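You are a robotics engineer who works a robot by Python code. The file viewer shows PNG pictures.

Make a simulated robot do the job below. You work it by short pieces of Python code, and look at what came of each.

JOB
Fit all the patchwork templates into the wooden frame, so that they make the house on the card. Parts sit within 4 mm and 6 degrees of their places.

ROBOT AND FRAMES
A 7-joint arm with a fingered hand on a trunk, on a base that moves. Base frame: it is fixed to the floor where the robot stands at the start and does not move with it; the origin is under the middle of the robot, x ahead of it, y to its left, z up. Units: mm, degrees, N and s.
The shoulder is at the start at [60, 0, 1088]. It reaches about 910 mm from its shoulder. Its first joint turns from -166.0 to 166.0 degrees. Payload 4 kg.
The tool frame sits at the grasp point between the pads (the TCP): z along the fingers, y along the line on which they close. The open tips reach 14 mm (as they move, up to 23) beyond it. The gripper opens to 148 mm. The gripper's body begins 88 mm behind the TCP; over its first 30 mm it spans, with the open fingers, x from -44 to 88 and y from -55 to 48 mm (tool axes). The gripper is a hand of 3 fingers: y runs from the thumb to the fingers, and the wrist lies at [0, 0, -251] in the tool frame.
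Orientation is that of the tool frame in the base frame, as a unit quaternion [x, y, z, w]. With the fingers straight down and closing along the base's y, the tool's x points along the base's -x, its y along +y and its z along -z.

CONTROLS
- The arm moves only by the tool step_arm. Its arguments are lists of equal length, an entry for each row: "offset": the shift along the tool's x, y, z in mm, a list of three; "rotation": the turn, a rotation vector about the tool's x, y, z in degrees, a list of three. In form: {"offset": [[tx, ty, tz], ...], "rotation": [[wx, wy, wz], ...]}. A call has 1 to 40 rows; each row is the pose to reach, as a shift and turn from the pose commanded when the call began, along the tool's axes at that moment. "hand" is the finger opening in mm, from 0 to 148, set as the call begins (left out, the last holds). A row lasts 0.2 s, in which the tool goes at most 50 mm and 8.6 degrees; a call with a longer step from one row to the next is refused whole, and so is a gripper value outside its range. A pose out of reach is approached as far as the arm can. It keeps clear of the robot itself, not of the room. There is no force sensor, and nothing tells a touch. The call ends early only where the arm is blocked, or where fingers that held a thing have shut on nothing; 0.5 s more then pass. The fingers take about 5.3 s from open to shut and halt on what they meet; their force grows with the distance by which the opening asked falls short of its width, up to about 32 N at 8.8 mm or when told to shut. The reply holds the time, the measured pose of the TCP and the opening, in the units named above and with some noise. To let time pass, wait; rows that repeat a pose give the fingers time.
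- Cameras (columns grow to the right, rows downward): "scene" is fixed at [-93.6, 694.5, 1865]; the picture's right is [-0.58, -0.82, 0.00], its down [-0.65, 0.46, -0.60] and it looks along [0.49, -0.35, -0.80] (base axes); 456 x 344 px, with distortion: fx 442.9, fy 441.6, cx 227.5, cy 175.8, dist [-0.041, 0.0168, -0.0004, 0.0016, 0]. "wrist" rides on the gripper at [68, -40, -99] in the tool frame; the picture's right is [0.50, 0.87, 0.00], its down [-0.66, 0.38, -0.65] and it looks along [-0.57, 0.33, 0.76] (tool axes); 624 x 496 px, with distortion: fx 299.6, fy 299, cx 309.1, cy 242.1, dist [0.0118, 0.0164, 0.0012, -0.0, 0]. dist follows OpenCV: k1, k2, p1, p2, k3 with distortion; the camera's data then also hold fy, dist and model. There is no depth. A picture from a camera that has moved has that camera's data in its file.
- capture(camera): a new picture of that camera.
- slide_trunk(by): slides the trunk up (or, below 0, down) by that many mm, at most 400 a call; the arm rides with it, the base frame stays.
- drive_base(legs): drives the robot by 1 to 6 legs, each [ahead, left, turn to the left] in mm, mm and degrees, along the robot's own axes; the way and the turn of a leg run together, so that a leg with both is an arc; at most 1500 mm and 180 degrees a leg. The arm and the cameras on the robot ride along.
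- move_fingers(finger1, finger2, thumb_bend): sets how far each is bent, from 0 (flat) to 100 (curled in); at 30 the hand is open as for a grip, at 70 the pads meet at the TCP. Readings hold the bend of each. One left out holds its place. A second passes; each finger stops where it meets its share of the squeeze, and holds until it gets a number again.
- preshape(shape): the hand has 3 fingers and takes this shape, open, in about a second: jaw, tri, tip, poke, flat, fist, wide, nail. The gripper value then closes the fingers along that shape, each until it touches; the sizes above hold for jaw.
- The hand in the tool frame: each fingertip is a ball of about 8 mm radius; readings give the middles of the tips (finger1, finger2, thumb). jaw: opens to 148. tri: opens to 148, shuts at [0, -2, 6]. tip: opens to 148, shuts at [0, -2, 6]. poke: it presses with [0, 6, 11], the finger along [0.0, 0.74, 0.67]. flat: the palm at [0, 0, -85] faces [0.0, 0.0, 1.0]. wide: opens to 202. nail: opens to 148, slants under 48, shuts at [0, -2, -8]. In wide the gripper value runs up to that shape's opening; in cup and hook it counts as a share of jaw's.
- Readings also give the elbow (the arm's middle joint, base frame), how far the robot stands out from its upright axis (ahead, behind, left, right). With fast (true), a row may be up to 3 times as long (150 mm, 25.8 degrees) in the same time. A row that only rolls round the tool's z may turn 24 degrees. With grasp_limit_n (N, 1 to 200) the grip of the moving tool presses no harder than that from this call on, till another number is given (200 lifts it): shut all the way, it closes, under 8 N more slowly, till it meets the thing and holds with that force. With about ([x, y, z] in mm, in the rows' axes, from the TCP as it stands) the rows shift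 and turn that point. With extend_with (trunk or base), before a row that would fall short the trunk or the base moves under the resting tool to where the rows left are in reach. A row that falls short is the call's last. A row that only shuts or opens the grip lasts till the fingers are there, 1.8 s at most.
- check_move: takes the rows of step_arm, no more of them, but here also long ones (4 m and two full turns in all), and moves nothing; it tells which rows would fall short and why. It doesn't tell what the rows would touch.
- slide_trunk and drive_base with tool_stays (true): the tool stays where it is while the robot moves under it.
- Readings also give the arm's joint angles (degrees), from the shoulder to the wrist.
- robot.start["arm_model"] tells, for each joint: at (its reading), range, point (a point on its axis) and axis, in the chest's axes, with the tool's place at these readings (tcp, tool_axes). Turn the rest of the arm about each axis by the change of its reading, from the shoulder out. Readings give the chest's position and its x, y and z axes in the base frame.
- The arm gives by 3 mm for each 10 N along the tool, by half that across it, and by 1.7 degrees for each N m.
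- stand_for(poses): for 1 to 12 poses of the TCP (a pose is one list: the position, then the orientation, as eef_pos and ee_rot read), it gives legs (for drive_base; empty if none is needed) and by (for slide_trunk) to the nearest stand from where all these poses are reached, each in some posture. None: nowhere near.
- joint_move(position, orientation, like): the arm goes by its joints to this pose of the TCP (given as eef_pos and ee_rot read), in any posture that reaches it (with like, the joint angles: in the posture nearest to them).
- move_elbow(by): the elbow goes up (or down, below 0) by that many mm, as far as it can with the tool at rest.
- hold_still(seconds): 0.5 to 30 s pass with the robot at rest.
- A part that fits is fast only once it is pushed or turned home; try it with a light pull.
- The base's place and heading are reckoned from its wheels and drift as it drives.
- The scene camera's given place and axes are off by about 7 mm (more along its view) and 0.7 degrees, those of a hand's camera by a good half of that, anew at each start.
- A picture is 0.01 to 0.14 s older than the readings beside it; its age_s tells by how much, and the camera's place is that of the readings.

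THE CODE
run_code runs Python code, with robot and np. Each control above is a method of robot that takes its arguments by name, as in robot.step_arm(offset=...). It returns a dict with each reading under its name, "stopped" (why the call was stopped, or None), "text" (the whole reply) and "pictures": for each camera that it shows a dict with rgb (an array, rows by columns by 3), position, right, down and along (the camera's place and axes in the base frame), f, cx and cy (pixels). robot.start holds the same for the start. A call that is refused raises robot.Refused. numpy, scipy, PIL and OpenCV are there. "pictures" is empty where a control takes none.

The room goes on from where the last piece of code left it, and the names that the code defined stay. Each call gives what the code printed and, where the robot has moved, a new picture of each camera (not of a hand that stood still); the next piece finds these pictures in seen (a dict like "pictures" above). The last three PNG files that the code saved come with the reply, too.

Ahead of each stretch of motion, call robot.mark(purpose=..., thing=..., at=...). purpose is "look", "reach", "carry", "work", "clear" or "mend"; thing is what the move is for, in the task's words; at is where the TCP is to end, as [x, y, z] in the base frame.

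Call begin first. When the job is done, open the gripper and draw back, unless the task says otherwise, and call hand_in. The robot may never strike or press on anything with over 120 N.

Request:
begin()

```text
The code runs in /workdir/runs/start0.
time_s: 0.0
eef_pos: [363.2, 157.5, 1091.8]
ee_rot: [0.0, 1.0, 0.0, 0.0]
width: 147.7
shape: jaw
bend: [30.0, 30.0, 30.0]
fingertips: [[71.5, 41.9, 6.9], [-71.4, 41.5, 5.8], [-0.4, -81.9, 6.0]]
joint angles: [-34.6, -1.6, -7.1, 112.9, -0.2, 68.6, -62.4]
elbow: [87.0, 10.8, 1427.3]
trunk travel left (down, up): [-523.0, 67.0]
robot x, y, heading: [-0.9, -1.1, 0.0]
stands out: [446.0, 285.0, 338.0, 261.0]
chest position: [-0.2, -0.5, 1087.4]
chest axes: [[1.0, 0.0, 0.0], [0.0, 1.0, -0.0001], [0.0, 0.0001, 1.0]]
at 0 s; pictures: scene, wrist
```

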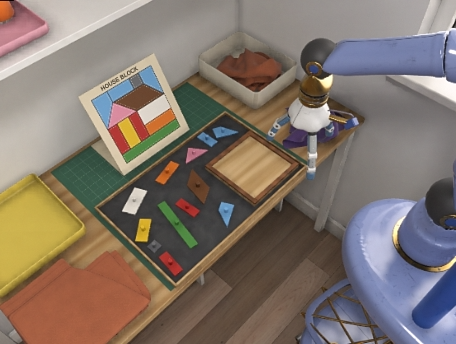

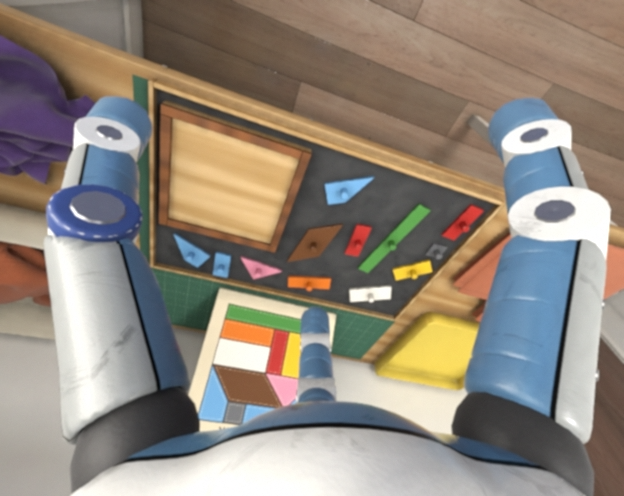

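```python
import cv2, os, json
from PIL import Image
print(os.getcwd())
print(robot.start.keys())
P0=robot.start['pictures']
for k,p in P0.items():
    print(k,{a:b for a,b in p.items() if a!='rgb'})
print(robot.start['arm_model'])
def up(p,name,box=None,s=3):
    im=p['rgb'] if isinstance(p,dict) else p
    if box: im=im[box[1]:box[3],box[0]:box[2]]
    im=cv2.resize(im,None,fx=s,fy=s,interpolation=cv2.INTER_CUBIC)
    Image.fromarray(im).save(name)
up(P0['scene'],'a.png',(70,40,320,300),5)
up(P0['wrist'],'b.png',(140,70,510,440),3)
```

```text
/workdir/runs/start0
dict_keys(['stopped', 'text', 'time_s', 'eef_pos', 'ee_rot', 'width', 'shape', 'bend', 'fingertips', 'joint angles', 'elbow', 'trunk travel left (down, up)', 'robot x, y, heading', 'stands out', 'chest position', 'chest axes', 'pictures', 'arm_model'])
scene {'position': array([ -93.6,  694.5, 1865. ]), 'right': array([-0.5769, -0.8168,  0.    ]), 'down': array([-0.6515,  0.4602, -0.6032]), 'along': array([ 0.4927, -0.348 , -0.7976]), 'f': 442.9, 'cx': 227.5, 'cy': 175.8, 'fy': 441.6, 'dist': array([-0.041 ,  0.0168, -0.0004,  0.0016,  0.    ]), 'model': 'radial', 'age_s': 0.129}
wrist {'position': array([ 294.9,  118. , 1191.3]), 'right': array([-0.5007,  0.8656,  0.0011]), 'down': array([0.654 , 0.3775, 0.6555]), 'along': array([ 0.5671,  0.3289, -0.7552]), 'f': 299.6, 'cx': 309.1, 'cy': 242.1, 'fy': 299.0, 'dist': array([ 0.0118,  0.0164,  0.0012, -0.    ,  0.    ]), 'model': 'radial', 'age_s': 0.05}
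{'at': [-34.56, -1.59, -7.05, 112.93, -0.23, 68.65, -62.41], 'range': [[-164.0, 164.0], [-84.0, 118.0], [-147.0, 147.0], [2.0, 147.0], [-164.0, 164.0], [-115.0, 115.0], [-172.0, 172.0]], 'point': [[60.0, -0.1, -161.7], [60.0, -0.1, 0.2], [57.7, -1.7, 101.1], [84.7, 11.4, 337.7], [181.9, 62.1, 334.0], [363.5, 157.0, 253.9], [363.5, 156.9, 183.9]], 'axis': [[0.0, 0.0001, -1.0], [-0.5673, 0.8235, 0.0001], [-0.0229, -0.0158, 0.9996], [-0.4619, 0.8869, 0.0035], [0.8254, 0.4314, -0.3641], [-0.4632, 0.8862, -0.0002], [0.0001, -0.0002, -1.0]], 'slides': [False, False, False, False, False, False, False], 'tcp': [363.5, 156.9, 3.2], 'tool_axes': [[-1.0, 0.0, -0.0001], [0.0, 1.0, -0.0002], [0.0001, -0.0002, -1.0]]}
at 0 s; pictures: a.png, b.png
```

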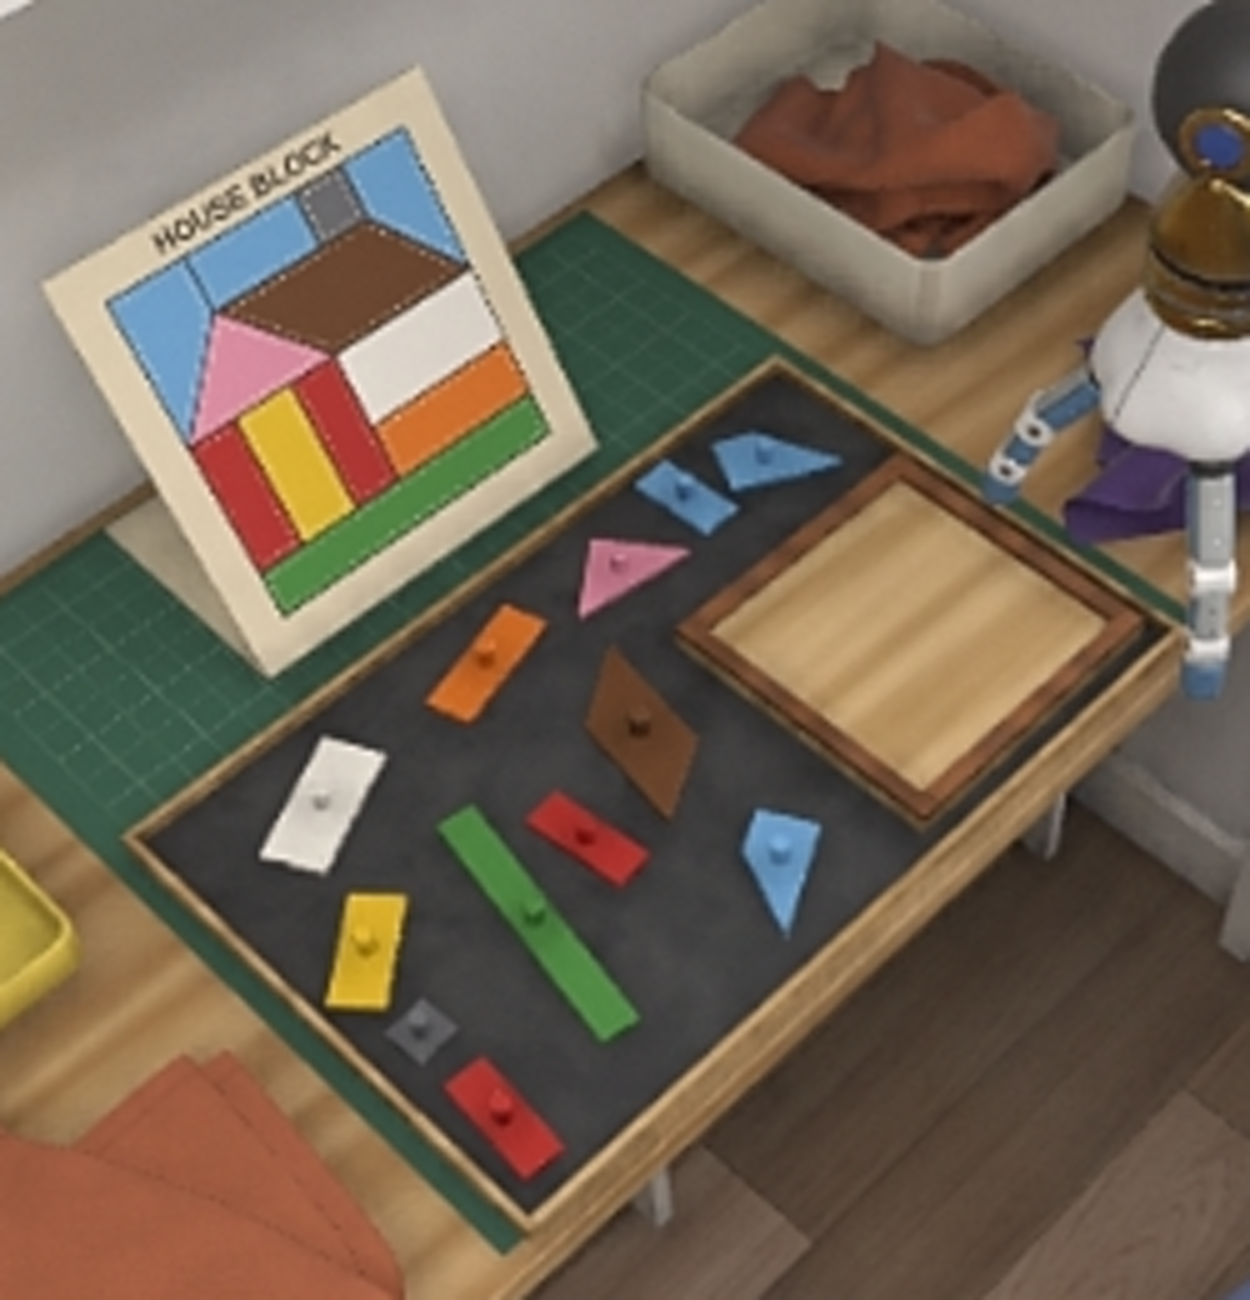

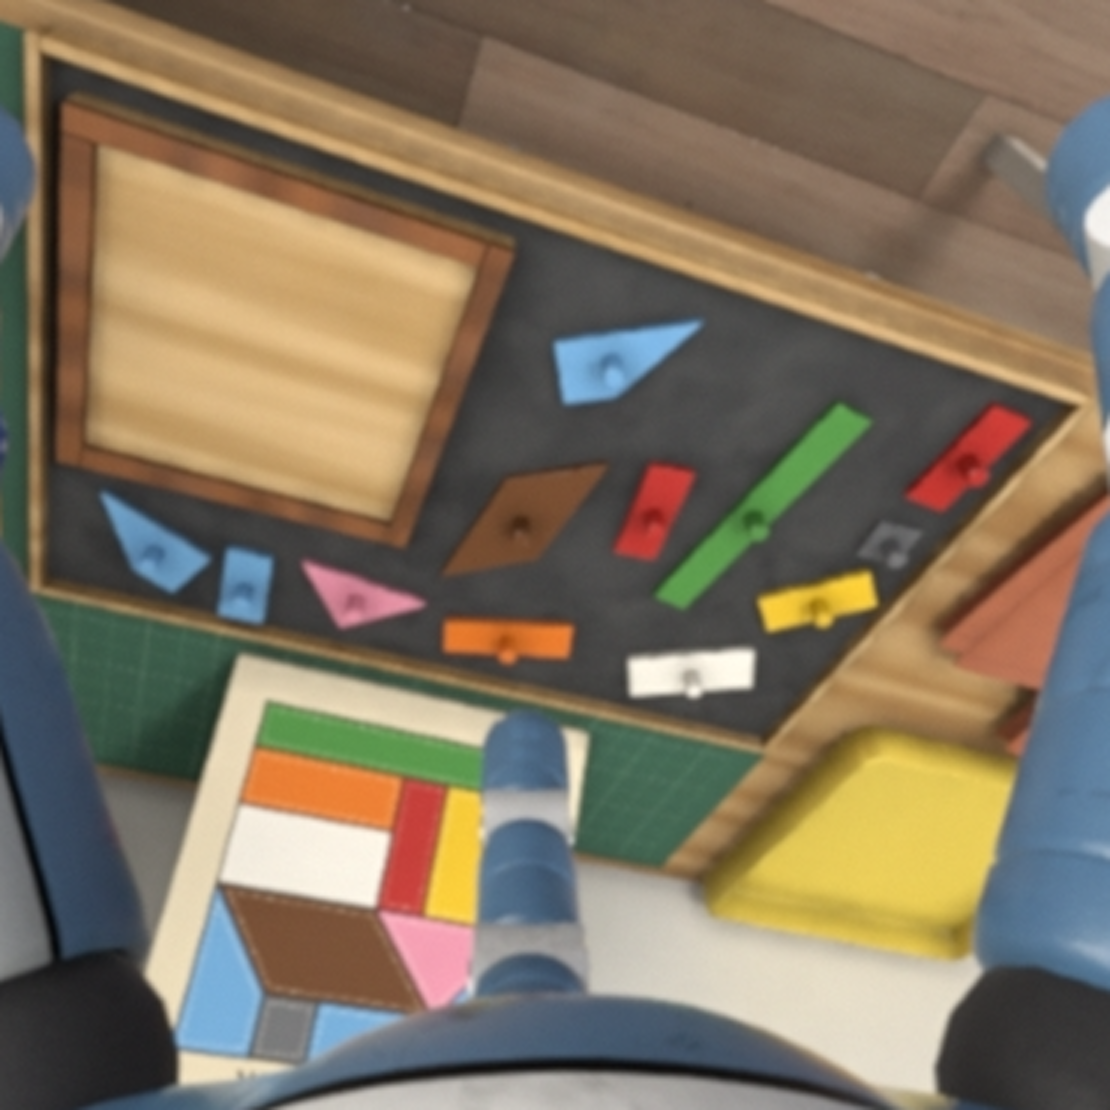

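```python
from scipy.spatial.transform import Rotation as Rot
from scipy.optimize import least_squares
np.set_printoptions(precision=2,suppress=True,linewidth=160)
def Kof(p): return np.array([[p['f'],0,p['cx']],[0,p['fy'],p['cy']],[0,0,1.]])
def Rof(p):
    R=np.array([p['right'],p['down'],p['along']],float).T
    u,s,v=np.linalg.svd(R); return u@v
def rays(p,uv):
    uv=np.array(uv,float).reshape(-1,1,2)
    n=cv2.undistortPoints(uv,Kof(p),np.array(p['dist'])).reshape(-1,2)
    d=np.c_[n,np.ones(len(n))]@Rof(p).T
    return d/np.linalg.norm(d,axis=1)[:,None]
def onz(p,uv,z):
    d=rays(p,uv); o=np.array(p['position'])
    return o+d*((z-o[2])/d[:,2])[:,None]
def proj(p,X):
    X=np.array(X,float).reshape(-1,3)
    c=(X-p['position'])@Rof(p)
    x=c[:,0]/c[:,2];y=c[:,1]/c[:,2];k1,k2,p1,p2,k3=p['dist']
    r=x*x+y*y;f=1+k1*r+k2*r*r+k3*r**3
    xd=x*f+2*p1*x*y+p2*(r+2*x*x);yd=y*f+p1*(r+2*y*y)+2*p2*x*y
    return np.c_[xd*p['f']+p['cx'],yd*p['fy']+p['cy']]
def tri(obs):
    A=np.zeros((3,3));b=np.zeros(3)
    for p,uv in obs:
        d=rays(p,uv)[0];M=np.eye(3)-np.outer(d,d);A+=M;b+=M@p['position']
    X=np.linalg.solve(A,b)
    return X,[ (proj(p,X)[0]-uv).round(1) for p,uv in obs]
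S=lambda u,v:np.array([70+(u+.5)/5-.5,40+(v+.5)/5-.5])
W=lambda u,v:np.array([140+(u+.5)/3-.5,70+(v+.5)/3-.5])
pairs={'frame in near right':((1106,622),(97,146)),'frame in near left':((927,792),(476,267)),'in far left':((711,632),(392,520)),'in far right':((900,482),(87,441)),
'blue tip':((787,938),(706,320)),'green':((604,1042),(873,421)),'green2':((438,826),(683,610)),'white':((260,858),(755,688)),'white2':((386,755),(628,657)),'pink':((692,550),(302,561)),'blue2':((845,461),(100,490)),'tray':((530,1222),(1085,403)),'tray2':((777,360),(36,590))}
for k,(a,b) in pairs.items(): print(k,*tri([(P0['scene'],S(*a)),(P0['wrist'],W(*b))]))
```

```text
frame in near right [505.68  28.49 774.67] [array([-0.4, -0.6]), array([ 0.5, -1.7])]
frame in near left [467.19 201.71 779.3 ] [array([-0.9, -1.1]), array([ 1. , -2.8])]
in far left [639.67 237.51 778.51] [array([-0.2, -0.6]), array([ 0.6, -0.9])]
in far right [673.06  63.77 777.36] [array([-0.1, -0.5]), array([ 0.7, -0.7])]
blue tip [439.09 323.   766.14] [array([-0.8, -1. ]), array([ 0.9, -2.3])]
green [442.31 444.73 767.3 ] [array([-0.8, -1. ]), array([ 0.9, -1.9])]
green2 [621.25 447.34 767.29] [array([-0.5, -1.3]), array([ 1. , -1.7])]
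white [661.77 544.61 767.76] [array([-0.5, -1.3]), array([ 0.9, -1.6])]
white2 [685.79 446.69 763.38] [array([-0.3, -0.9]), array([ 0.7, -1.1])]
pink [709.74 205.17 768.47] [array([-0.1, -0.5]), array([ 0.5, -0.7])]
blue2 [715.11  77.78 768.63] [array([-0. , -0.3]), array([ 0.5, -0.4])]
tray [374.1  534.47 769.94] [array([-1. , -1.1]), array([ 1.2, -2.2])]
tray2 [814.78  63.43 775.18] [array([ 0. , -0.4]), array([ 0.6, -0.4])]
at 0 s; pictures: none, as the robot has not moved
```

```python
def ortho(p,z,x0,x1,y0,y1,s=2,name=None,grid=0):
    # up = +x, left = +y
    xs=x1-(np.arange(int((x1-x0)*s))+.5)/s; ys=y1-(np.arange(int((y1-y0)*s))+.5)/s
    X,Y=np.meshgrid(xs,ys,indexing='ij')
    Pw=np.c_[X.ravel(),Y.ravel(),np.full(X.size,z)]
    uv=proj(p,Pw).astype(np.float32)
    uv[((Pw-p['position'])@Rof(p))[:,2]<5]=-100
    im=cv2.remap(p['rgb'],uv[:,0].reshape(X.shape),uv[:,1].reshape(X.shape),cv2.INTER_CUBIC)
    if grid:
        im=im.copy()
        for x in range(int(np.ceil(x0/grid)*grid),int(x1),grid):
            cv2.line(im,(0,int((x1-x)*s)),(12,int((x1-x)*s)),(255,255,255),1);cv2.putText(im,str(x),(14,int((x1-x)*s)+4),0,.4,(255,255,255))
        for y in range(int(np.ceil(y0/grid)*grid),int(y1),grid):
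            cv2.line(im,(int((y1-y)*s),0),(int((y1-y)*s),12),(255,255,255),1);cv2.putText(im,str(y),(int((y1-y)*s)-10,24),0,.4,(255,255,255))
    if name: Image.fromarray(im).save(name)
    return im
def avgcap(cam,n=8):
    ps=[robot.capture(camera=cam)['pictures'][cam] for i in range(n)]
    p=dict(ps[0]); p['rgb']=np.clip(np.mean([q['rgb'].astype(float) for q in ps],0)+.5,0,255).astype(np.uint8)
    for k in ['position','right','down','along']: p[k]=np.mean([q[k] for q in ps],0)
    return p,ps
r=robot.capture(camera='wrist'); print(r['text'])
w0,ws=avgcap('wrist'); s0,ss=avgcap('scene')
print([q['position'] for q in ws],[q['along']*100 for q in ws])
print(np.std([q['rgb'].astype(float) for q in ws],0).mean(),np.std([q['rgb'].astype(float) for q in ss],0).mean())
ortho(w0,767,350,850,-30,620,2,'a.png',50);ortho(s0,767,350,850,-30,620,2,'b.png',50)
c=np.array([S(106,303),S(406,126),S(550,431),S(285,618)],np.float32)
H=cv2.getPerspectiveTransform(c,np.array([[100,100],[1000,100],[1000,1000],[100,1000]],np.float32))
Image.fromarray(cv2.warpPerspective(s0['rgb'],H,(1100,1100),flags=cv2.INTER_CUBIC)).save('c.png')
```

```text
taken
[array([ 294.9,  118. , 1191.3]), array([ 294.9,  118. , 1191.3]), array([ 294.9,  118. , 1191.3]), array([ 294.9,  118. , 1191.3]), array([ 294.9,  118. , 1191.3]), array([ 294.9,  118. , 1191.3]), array([ 294.9,  118. , 1191.3]), array([ 294.9,  118. , 1191.3])] [array([ 56.71,  32.89, -75.52]), array([ 56.71,  32.89, -75.52]), array([ 56.71,  32.89, -75.52]), array([ 56.71,  32.89, -75.52]), array([ 56.71,  32.89, -75.52]), array([ 56.71,  32.89, -75.52]), array([ 56.71,  32.89, -75.52]), array([ 56.71,  32.89, -75.52])]
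3.9173047569709576 0.6965738130985417
at 0 s; pictures: a.png, b.png, c.png
```

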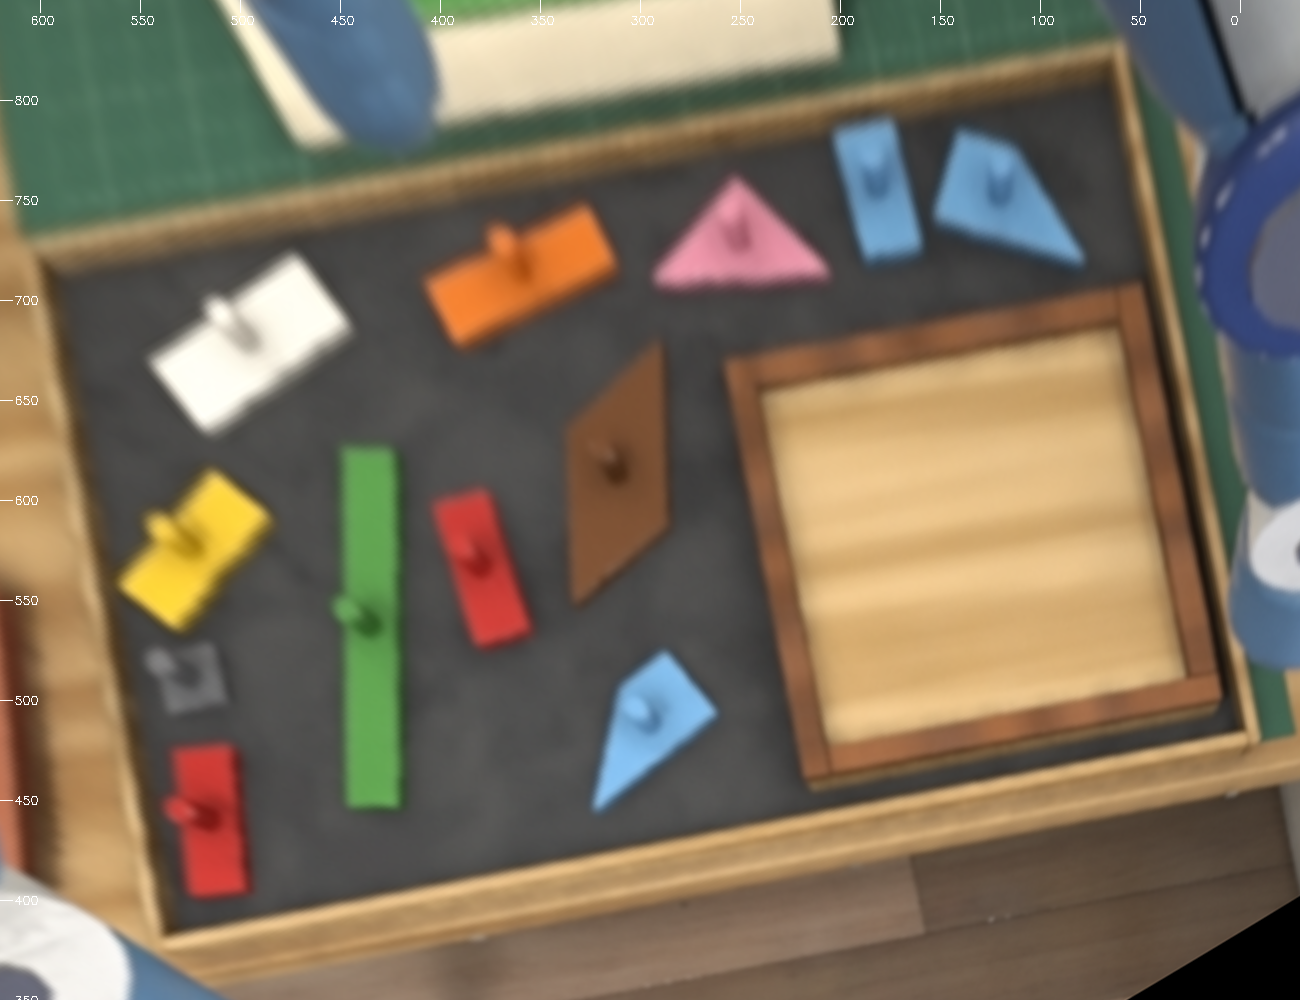

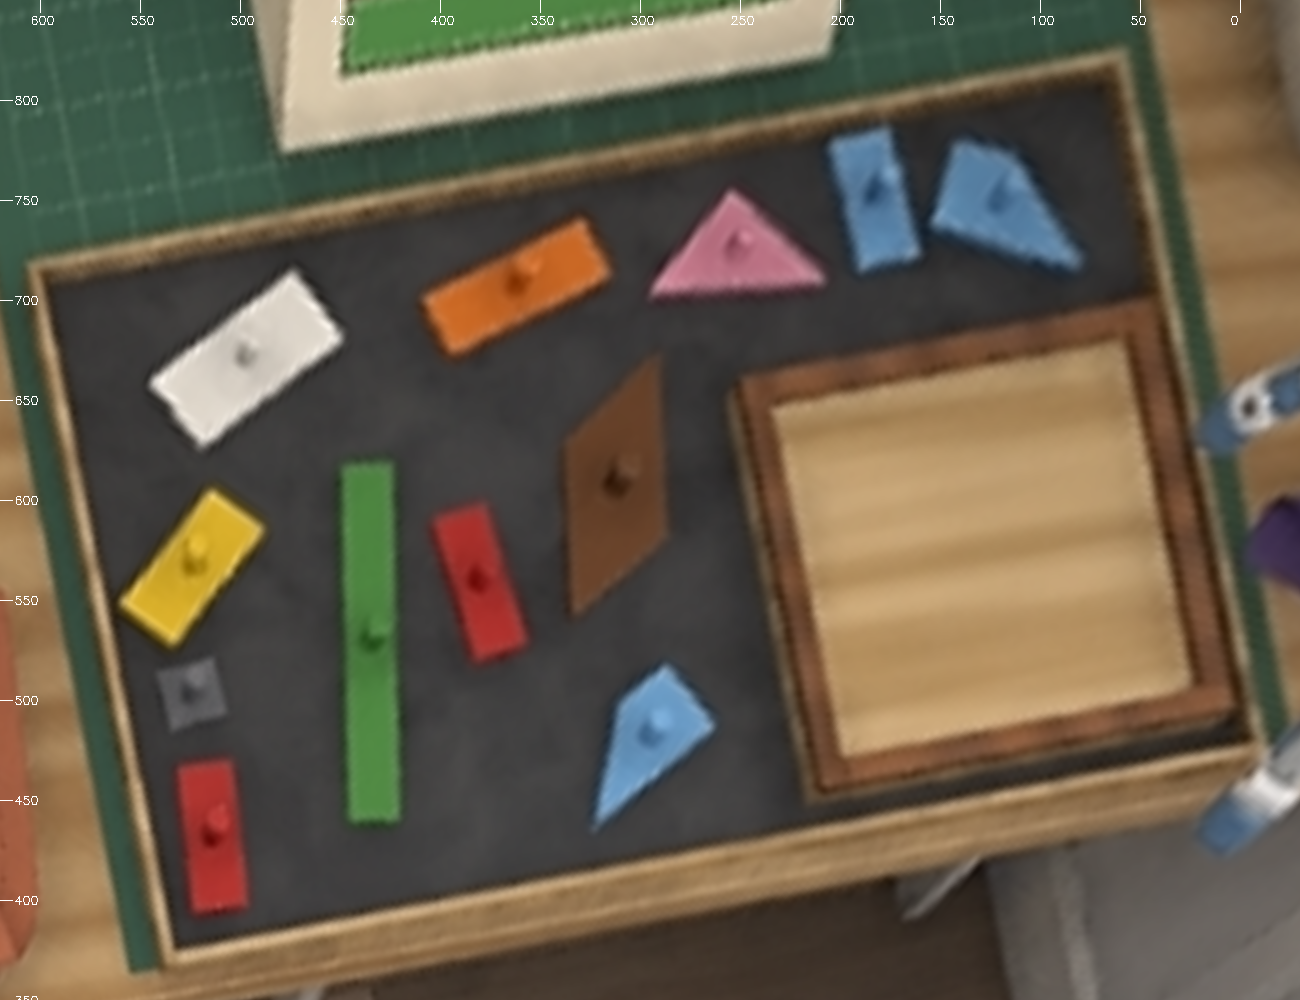

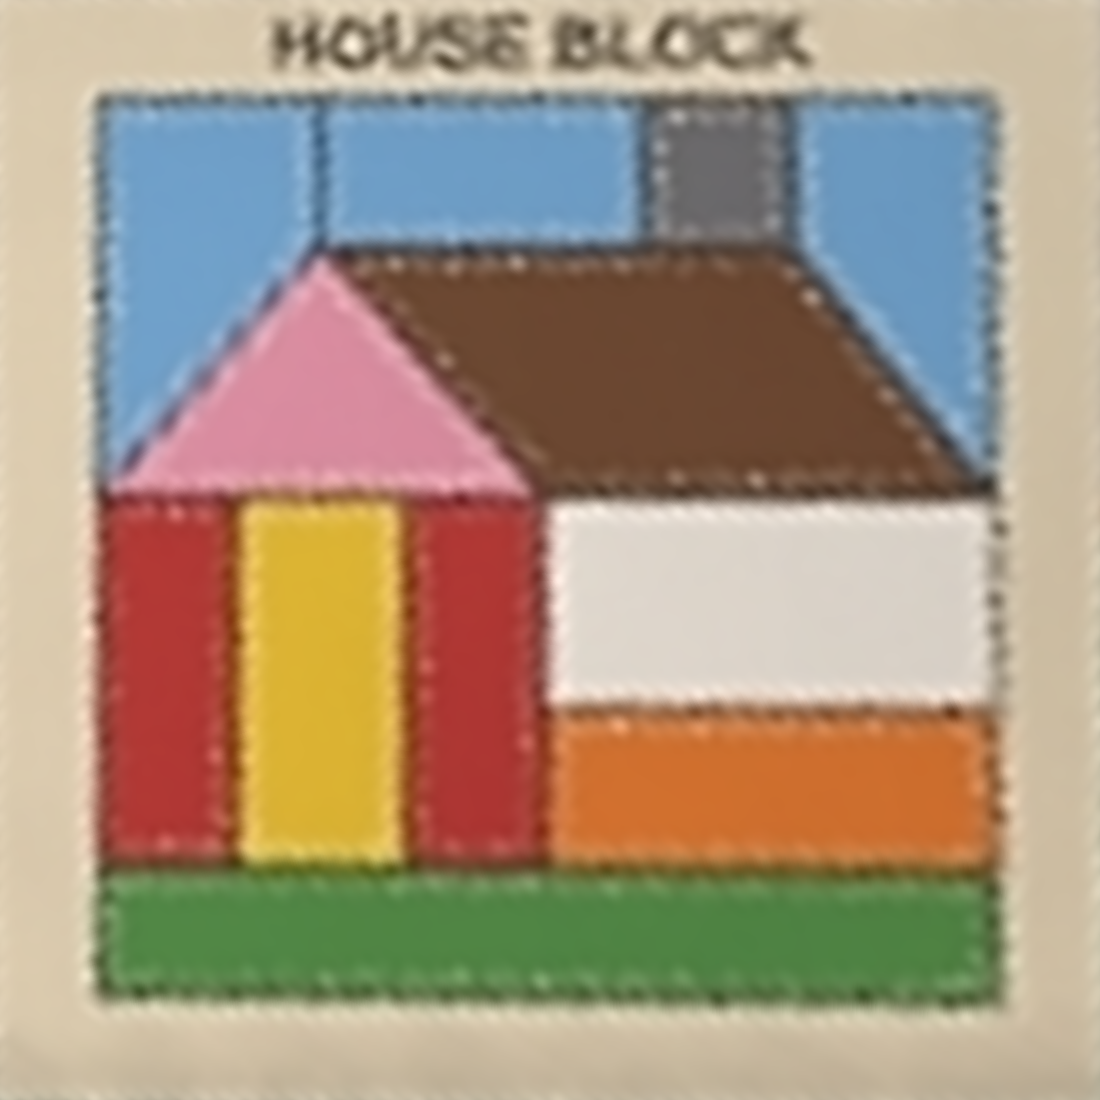

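```python
def Rtool(psi): return Rot.from_euler('z',psi,degrees=True)*Rot.from_quat([0,1,0,0])
pts=[(675,495),(750,122),(752,182),(437,513),(485,293),(500,120),(570,525),(710,362)]
print(robot.stand_for(poses=[[x,y,785]+list(Rtool(-30).as_quat()) for x,y in pts])['text'])
print('legs',onz(s0,[(322,256),(277,211),(201,284)],0),onz(w0,[(472,120)],0))
for z in (1100,1200,1300,1400): print('shelf',onz(s0,[(0,80),(155,0)],z))
im=cv2.resize(s0['rgb'],None,fx=3,fy=3,interpolation=cv2.INTER_CUBIC)
t=np.linspace(0,2*np.pi,80)
for z,rr,col in [(900,200,(255,0,0)),(800,200,(0,255,0)),(200,260,(255,255,0))]:
    uv=(proj(s0,np.c_[rr*np.cos(t),rr*np.sin(t),t*0+z])+.5)*3
    cv2.polylines(im,[uv.astype(np.int32)],False,col,1)
Image.fromarray(im).save('a.png')
up(w0,'b.png',None,2)
```

```text
legs: [[150.0, 225.0, 0.0]]
by: 0.0
legs [[ 421.64 -207.35    0.  ]
 [ 736.09 -193.32   -0.  ]
 [ 630.55  328.15    0.  ]] [[331.73 868.29   0.  ]]
shelf [[ 983.3   667.35 1100.  ]
 [1075.37  147.26 1100.  ]]
shelf [[ 842.52  670.9  1200.  ]
 [ 922.56  218.79 1200.  ]]
shelf [[ 701.75  674.45 1300.  ]
 [ 769.75  290.33 1300.  ]]
shelf [[ 560.98  678.   1400.  ]
 [ 616.95  361.86 1400.  ]]
at 0 s; pictures: scene, wrist, a.png, b.png
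```

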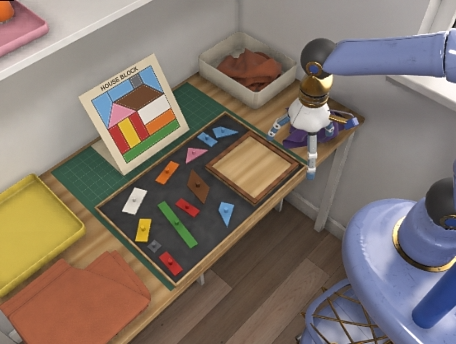

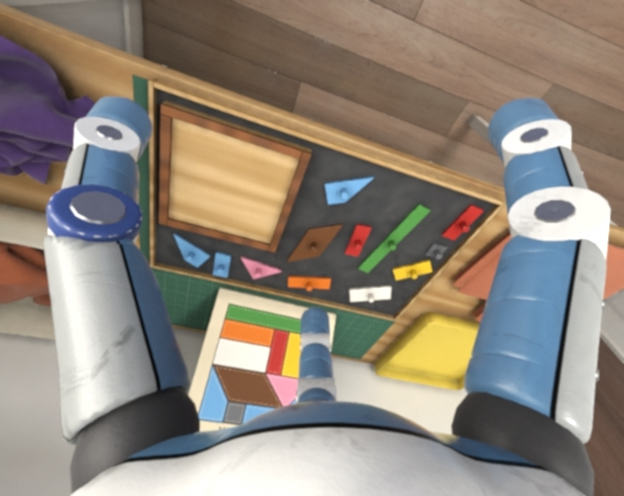

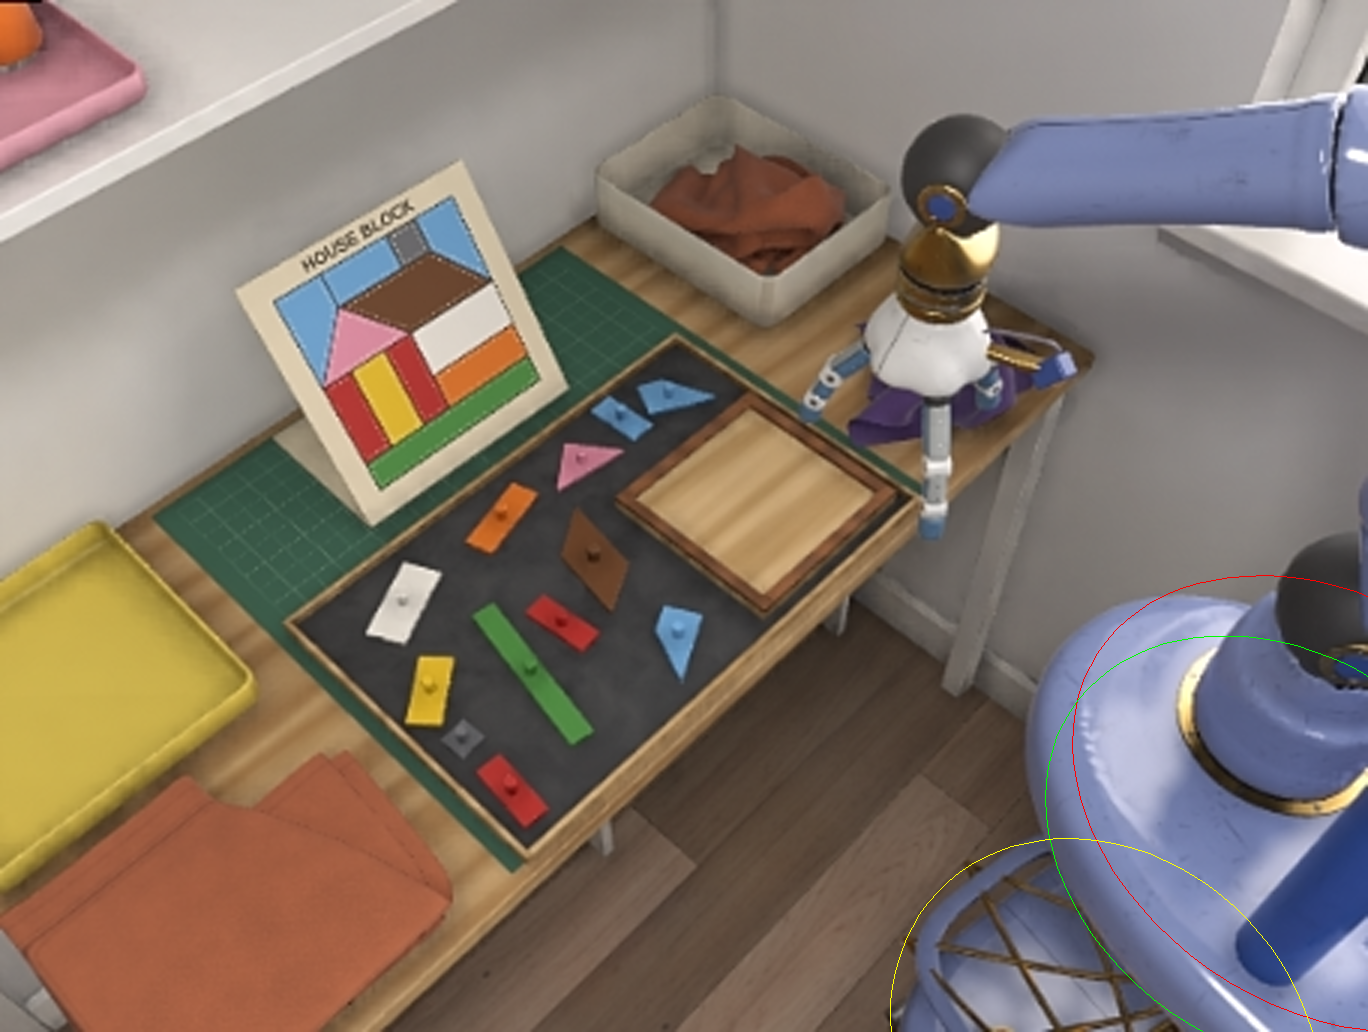

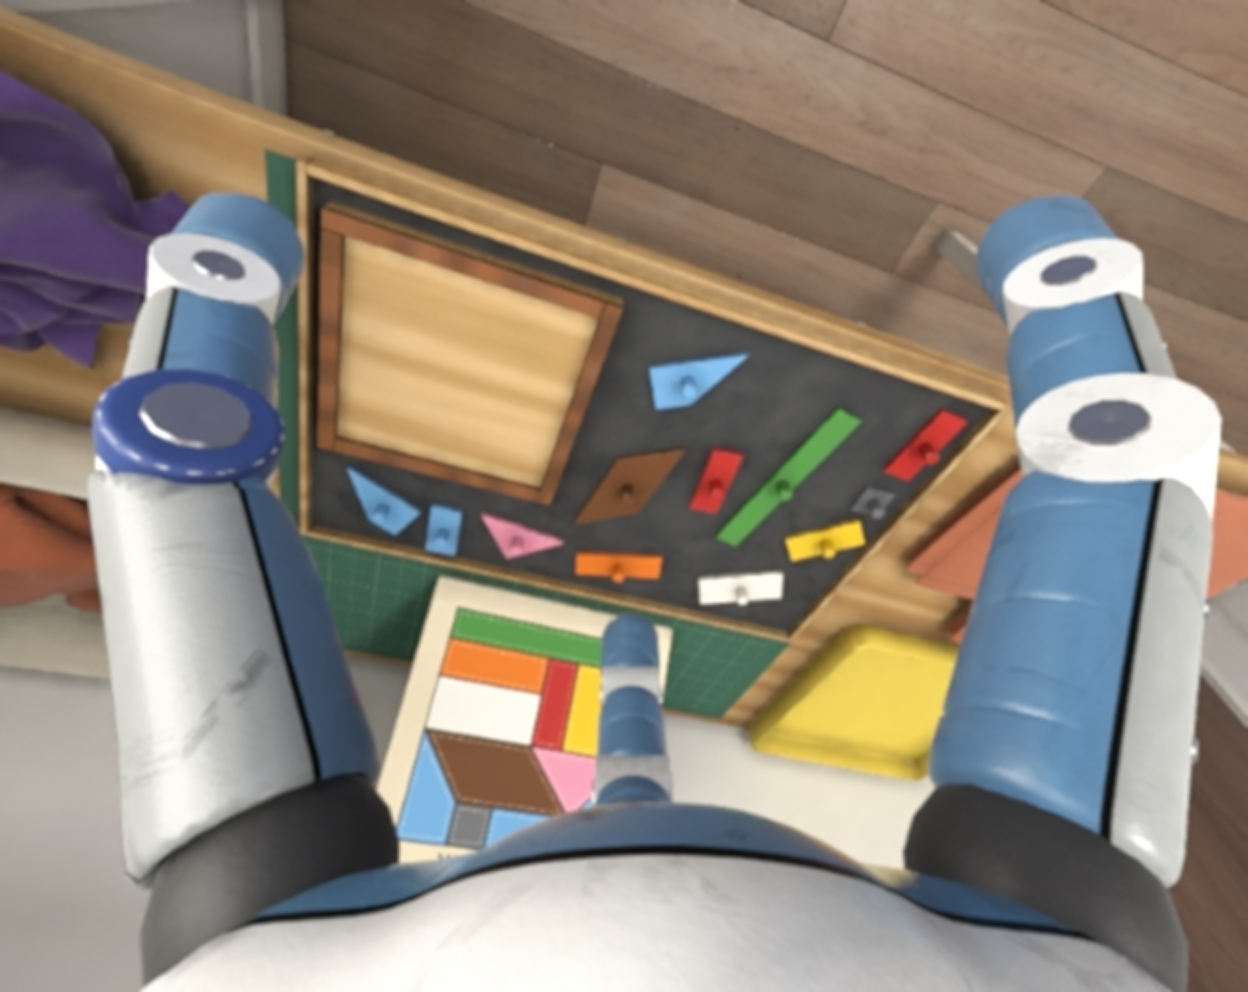

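```python
robot.mark(purpose='reach',thing='patchwork templates',at=[468,372,1092])
r=robot.drive_base(legs=[[105,215,0]]); print(r['text'])
w1,_=avgcap('wrist'); s1,_=avgcap('scene',3)
print({a:b for a,b in w1.items() if a!='rgb'})
ortho(w1,767,350,850,-30,620,2,'a.png',50);
```

```text
time_s: 2.2
eef_pos: [469.3, 378.0, 1091.5]
ee_rot: [0.0, 1.0, 0.0, 0.0]
width: 147.7
shape: jaw
bend: [30.0, 30.0, 30.0]
fingertips: [[71.5, 41.9, 6.9], [-71.4, 41.5, 5.8], [-0.4, -81.9, 6.0]]
joint angles: [-34.6, -1.6, -7.1, 112.9, -0.2, 68.7, -62.4]
elbow: [191.3, 231.0, 1427.4]
trunk travel left (down, up): [-523.0, 67.0]
robot x, y, heading: [105.3, 217.4, 0.0]
stands out: [446.0, 344.0, 338.0, 326.0]
chest position: [106.5, 220.2, 1087.2]
chest axes: [[1.0, 0.0007, 0.0001], [-0.0007, 1.0, 0.0], [-0.0001, 0.0, 1.0]]
{'position': array([ 402.7,  337.9, 1190.2]), 'right': array([-0.5 ,  0.87,  0.  ]), 'down': array([0.65, 0.38, 0.65]), 'along': array([ 0.57,  0.33, -0.76]), 'f': 299.6, 'cx': 309.1, 'cy': 242.1, 'fy': 299.0, 'dist': array([ 0.01,  0.02,  0.  , -0.  ,  0.  ]), 'model': 'radial', 'age_s': 0.035}
at 2 s; pictures: scene, wrist, a.png
```

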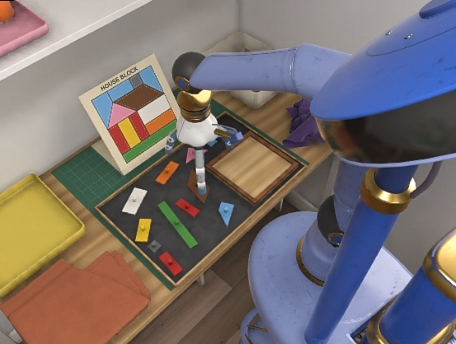

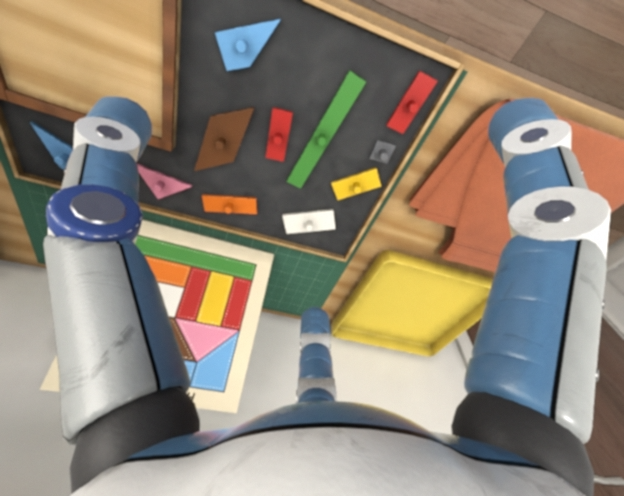

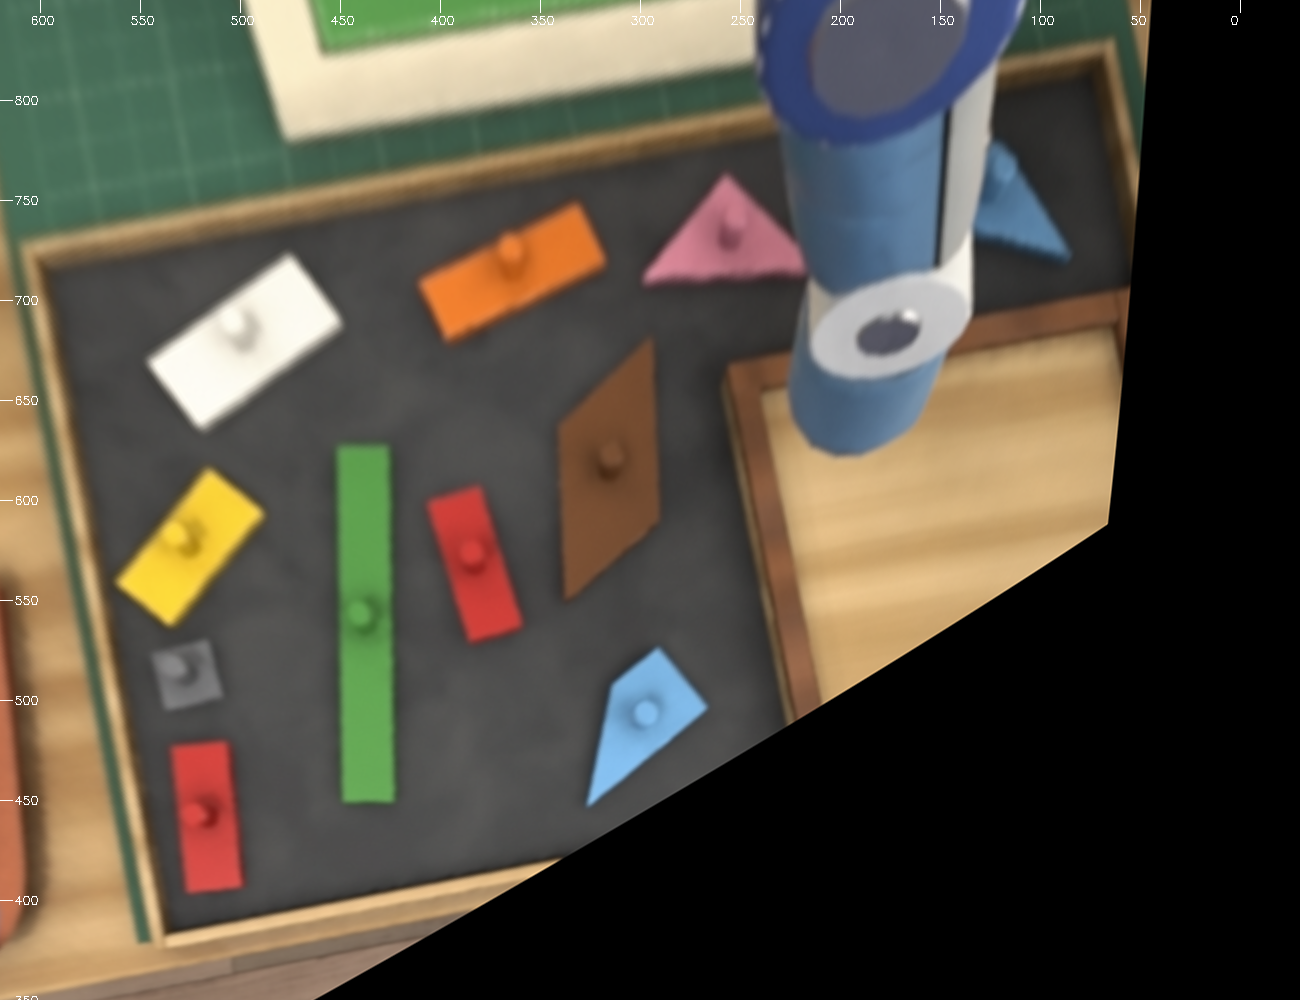

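```python
print(r['ee_rot'],r['eef_pos'])
cmd=np.array([469.5,377.8,1091.3,0.])
LOG=[]; V=[]
def addview(p,r,tag):
    p=dict(p); p['tag']=tag; p['cmd']=cmd.copy(); p['read']={k:v for k,v in r.items() if k not in('pictures','text','arm_model')}; V.append(p); return p
def rows_of(path):
    R0=Rtool(cmd[3]); path=np.array(path,float)
    off=R0.inv().apply(path[:,:3]-cmd[:3])
    rot=[[0,0,-(q-cmd[3])] for q in path[:,3]]
    return off.round(3).tolist(),np.round(rot,3).tolist()
def run(path,**kw):
    global cmd,last
    off,rot=rows_of(path)
    r=robot.step_arm(offset=off,rotation=rot,**kw)
    cmd=np.array(path[-1],float); last=r
    e=(Rot.from_quat(r['ee_rot'])*Rtool(cmd[3]).inv()).as_rotvec(degrees=True)
    LOG.append((cmd.copy(),r['eef_pos'],r['ee_rot']))
    print('t',r['time_s'],'stopped',r['stopped'],'cmd',cmd,'err',np.array(r['eef_pos'])-cmd[:3],e,'w',r['width'],'j',r['joint angles'])
    return r
def ease(t): t=np.clip(t,0,1); return t*t*(3-2*t)
def line(goal,n=None):
    goal=np.array(goal,float); d=goal-cmd
    if n is None: n=int(max(2,np.ceil(1.5*np.linalg.norm(d[:3])/45),np.ceil(1.5*abs(d[3])/8)))
    return [cmd+d*ease((i+1)/n) for i in range(n)]
def look(tag,n=8):
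    p,_=avgcap('wrist',n); return addview(p,last,tag)
addview(w0,robot.start,'start'); V[0]['cmd']=np.array([363.2,157.3,1091.5,0]); addview(w1,r,'stand')
robot.mark(purpose='reach',thing='green template',at=[538,437,790])
r=run(line([505,408,950,30],10),hand=90)
print(r['text']); print(r['pictures'].keys())
p=look('in1'); print({a:b for a,b in p.items() if a not in('rgb','read')})
ortho(p,767,350,850,-30,620,2,'a.png',50); up(p,'b.png',None,2)
```

```text
[0.0, 1.0, 0.0, 0.0] [469.3, 378.0, 1091.5]
t 4.5 stopped None cmd [505. 408. 950.  30.] err [ 0.5 -1.9 -1.5] [0.02 0.36 0.27] w 91.0 j [-31.6, 16.8, -3.3, 117.6, 1.5, 45.7, -92.8]
time_s: 4.5
eef_pos: [505.5, 406.1, 948.5]
ee_rot: [-0.261, 0.965, 0.001, -0.003]
width: 91.0
shape: jaw
bend: [46.0, 46.0, 46.0]
fingertips: [[46.1, 26.9, 6.0], [-45.8, 26.3, 5.2], [-0.4, -53.8, 5.6]]
joint angles: [-31.6, 16.8, -3.3, 117.6, 1.5, 45.7, -92.8]
elbow: [277.5, 290.3, 1399.5]
joints allow a turn about the tool's z of: [320.0, -90.0]
trunk travel left (down, up): [-523.0, 67.0]
robot x, y, heading: [105.1, 217.1, 0.0]
stands out: [457.0, 344.0, 338.0, 326.0]
chest position: [106.6, 220.2, 1087.2]
chest axes: [[1.0, 0.0007, -0.0002], [-0.0007, 1.0, -0.0002], [0.0002, 0.0002, 1.0]]
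dict_keys([])
{'position': array([ 468.4,  337.9, 1047.7]), 'right': array([-0.87,  0.5 ,  0.  ]), 'down': array([0.38, 0.66, 0.65]), 'along': array([ 0.32,  0.57, -0.76]), 'f': 299.6, 'cx': 309.1, 'cy': 242.1, 'fy': 299.0, 'dist': array([ 0.01,  0.02,  0.  , -0.  ,  0.  ]), 'model': 'radial', 'age_s': 0.037, 'tag': 'in1', 'cmd': array([505., 408., 950.,  30.])}
at 5 s; pictures: scene, wrist, a.png, b.png
```

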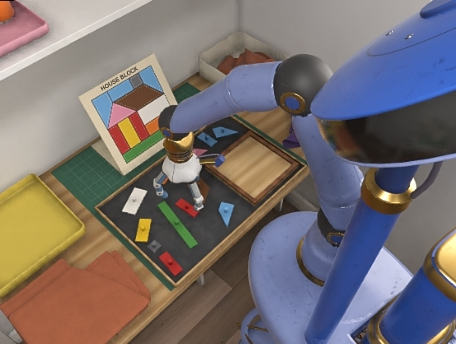

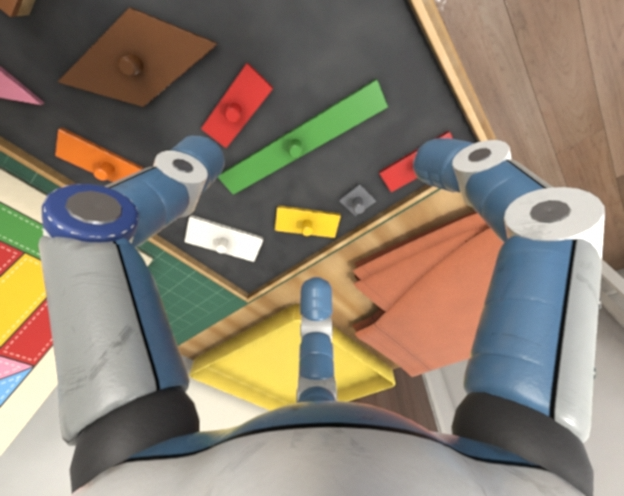

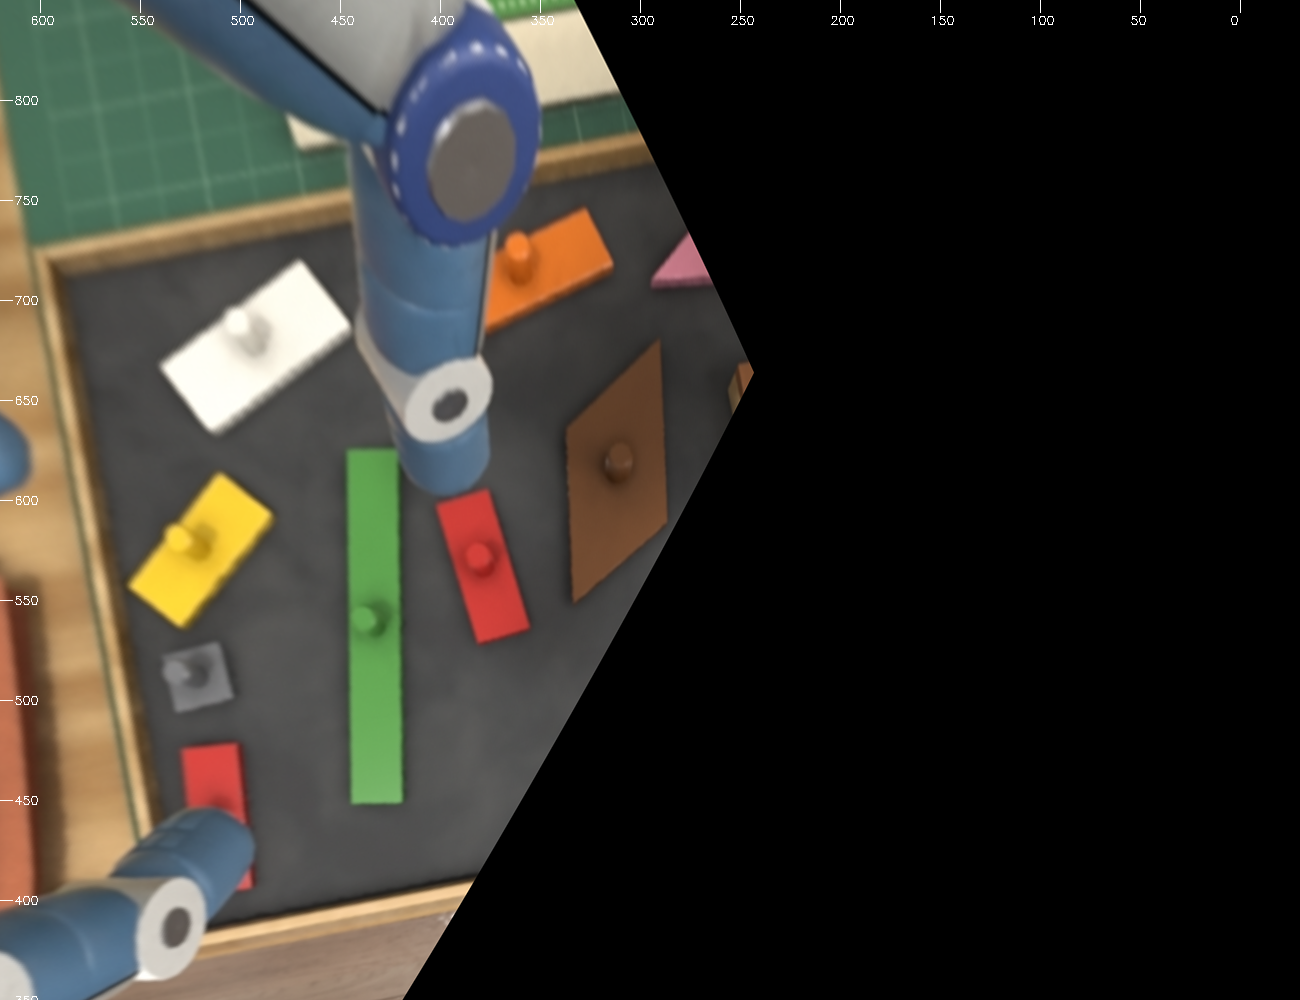

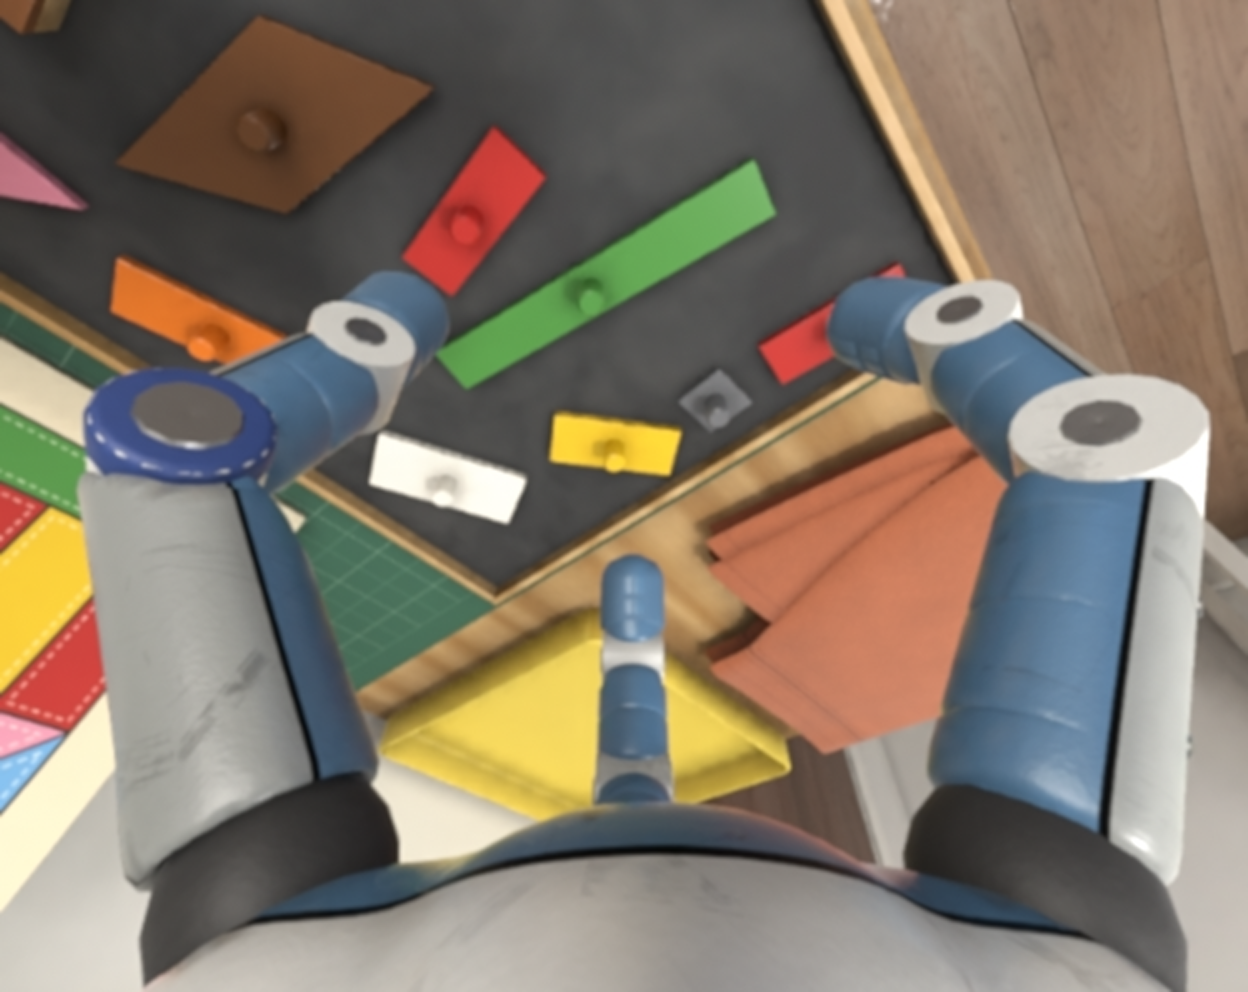

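```python
r=run(line([539,434,820,60],11),hand=32)
print(r['text'])
p=look('green_hover'); print({a:b for a,b in p.items() if a not in('rgb','read')})
ortho(p,767,400,700,300,600,4,'a.png',20); up(p,'b.png',None,2)
```

```text
t 7.1 stopped None cmd [539. 434. 820.  60.] err [-1.5  0.6 -0.5] [-0.11  0.2   0.26] w 31.2 j [-27.6, 38.1, 2.9, 111.8, -3.7, 30.4, -117.1]
time_s: 7.1
eef_pos: [537.5, 434.6, 819.5]
ee_rot: [-0.502, 0.865, 0.0, -0.002]
width: 31.2
shape: jaw
bend: [62.0, 62.0, 61.0]
fingertips: [[20.1, 12.1, 5.8], [-19.6, 12.2, 6.2], [-0.1, -23.7, 6.4]]
joint angles: [-27.6, 38.1, 2.9, 111.8, -3.7, 30.4, -117.1]
elbow: [372.9, 329.8, 1332.3]
joints allow a turn about the tool's z of: [350.0, -100.0]
trunk travel left (down, up): [-523.0, 67.0]
robot x, y, heading: [105.1, 217.1, 0.0]
stands out: [495.0, 344.0, 338.0, 326.0]
chest position: [104.7, 221.2, 1088.7]
chest axes: [[1.0, 0.0007, -0.0002], [-0.0007, 1.0, -0.0001], [0.0002, 0.0001, 1.0]]
{'position': array([540.1, 355.4, 919.2]), 'right': array([-1., -0.,  0.]), 'down': array([-0.  ,  0.76,  0.65]), 'along': array([-0.  ,  0.65, -0.76]), 'f': 299.6, 'cx': 309.1, 'cy': 242.1, 'fy': 299.0, 'dist': array([ 0.01,  0.02,  0.  , -0.  ,  0.  ]), 'model': 'radial', 'age_s': 0.043, 'tag': 'green_hover', 'cmd': array([539., 434., 820.,  60.])}
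at 7 s; pictures: scene, wrist, a.png, b.png
```

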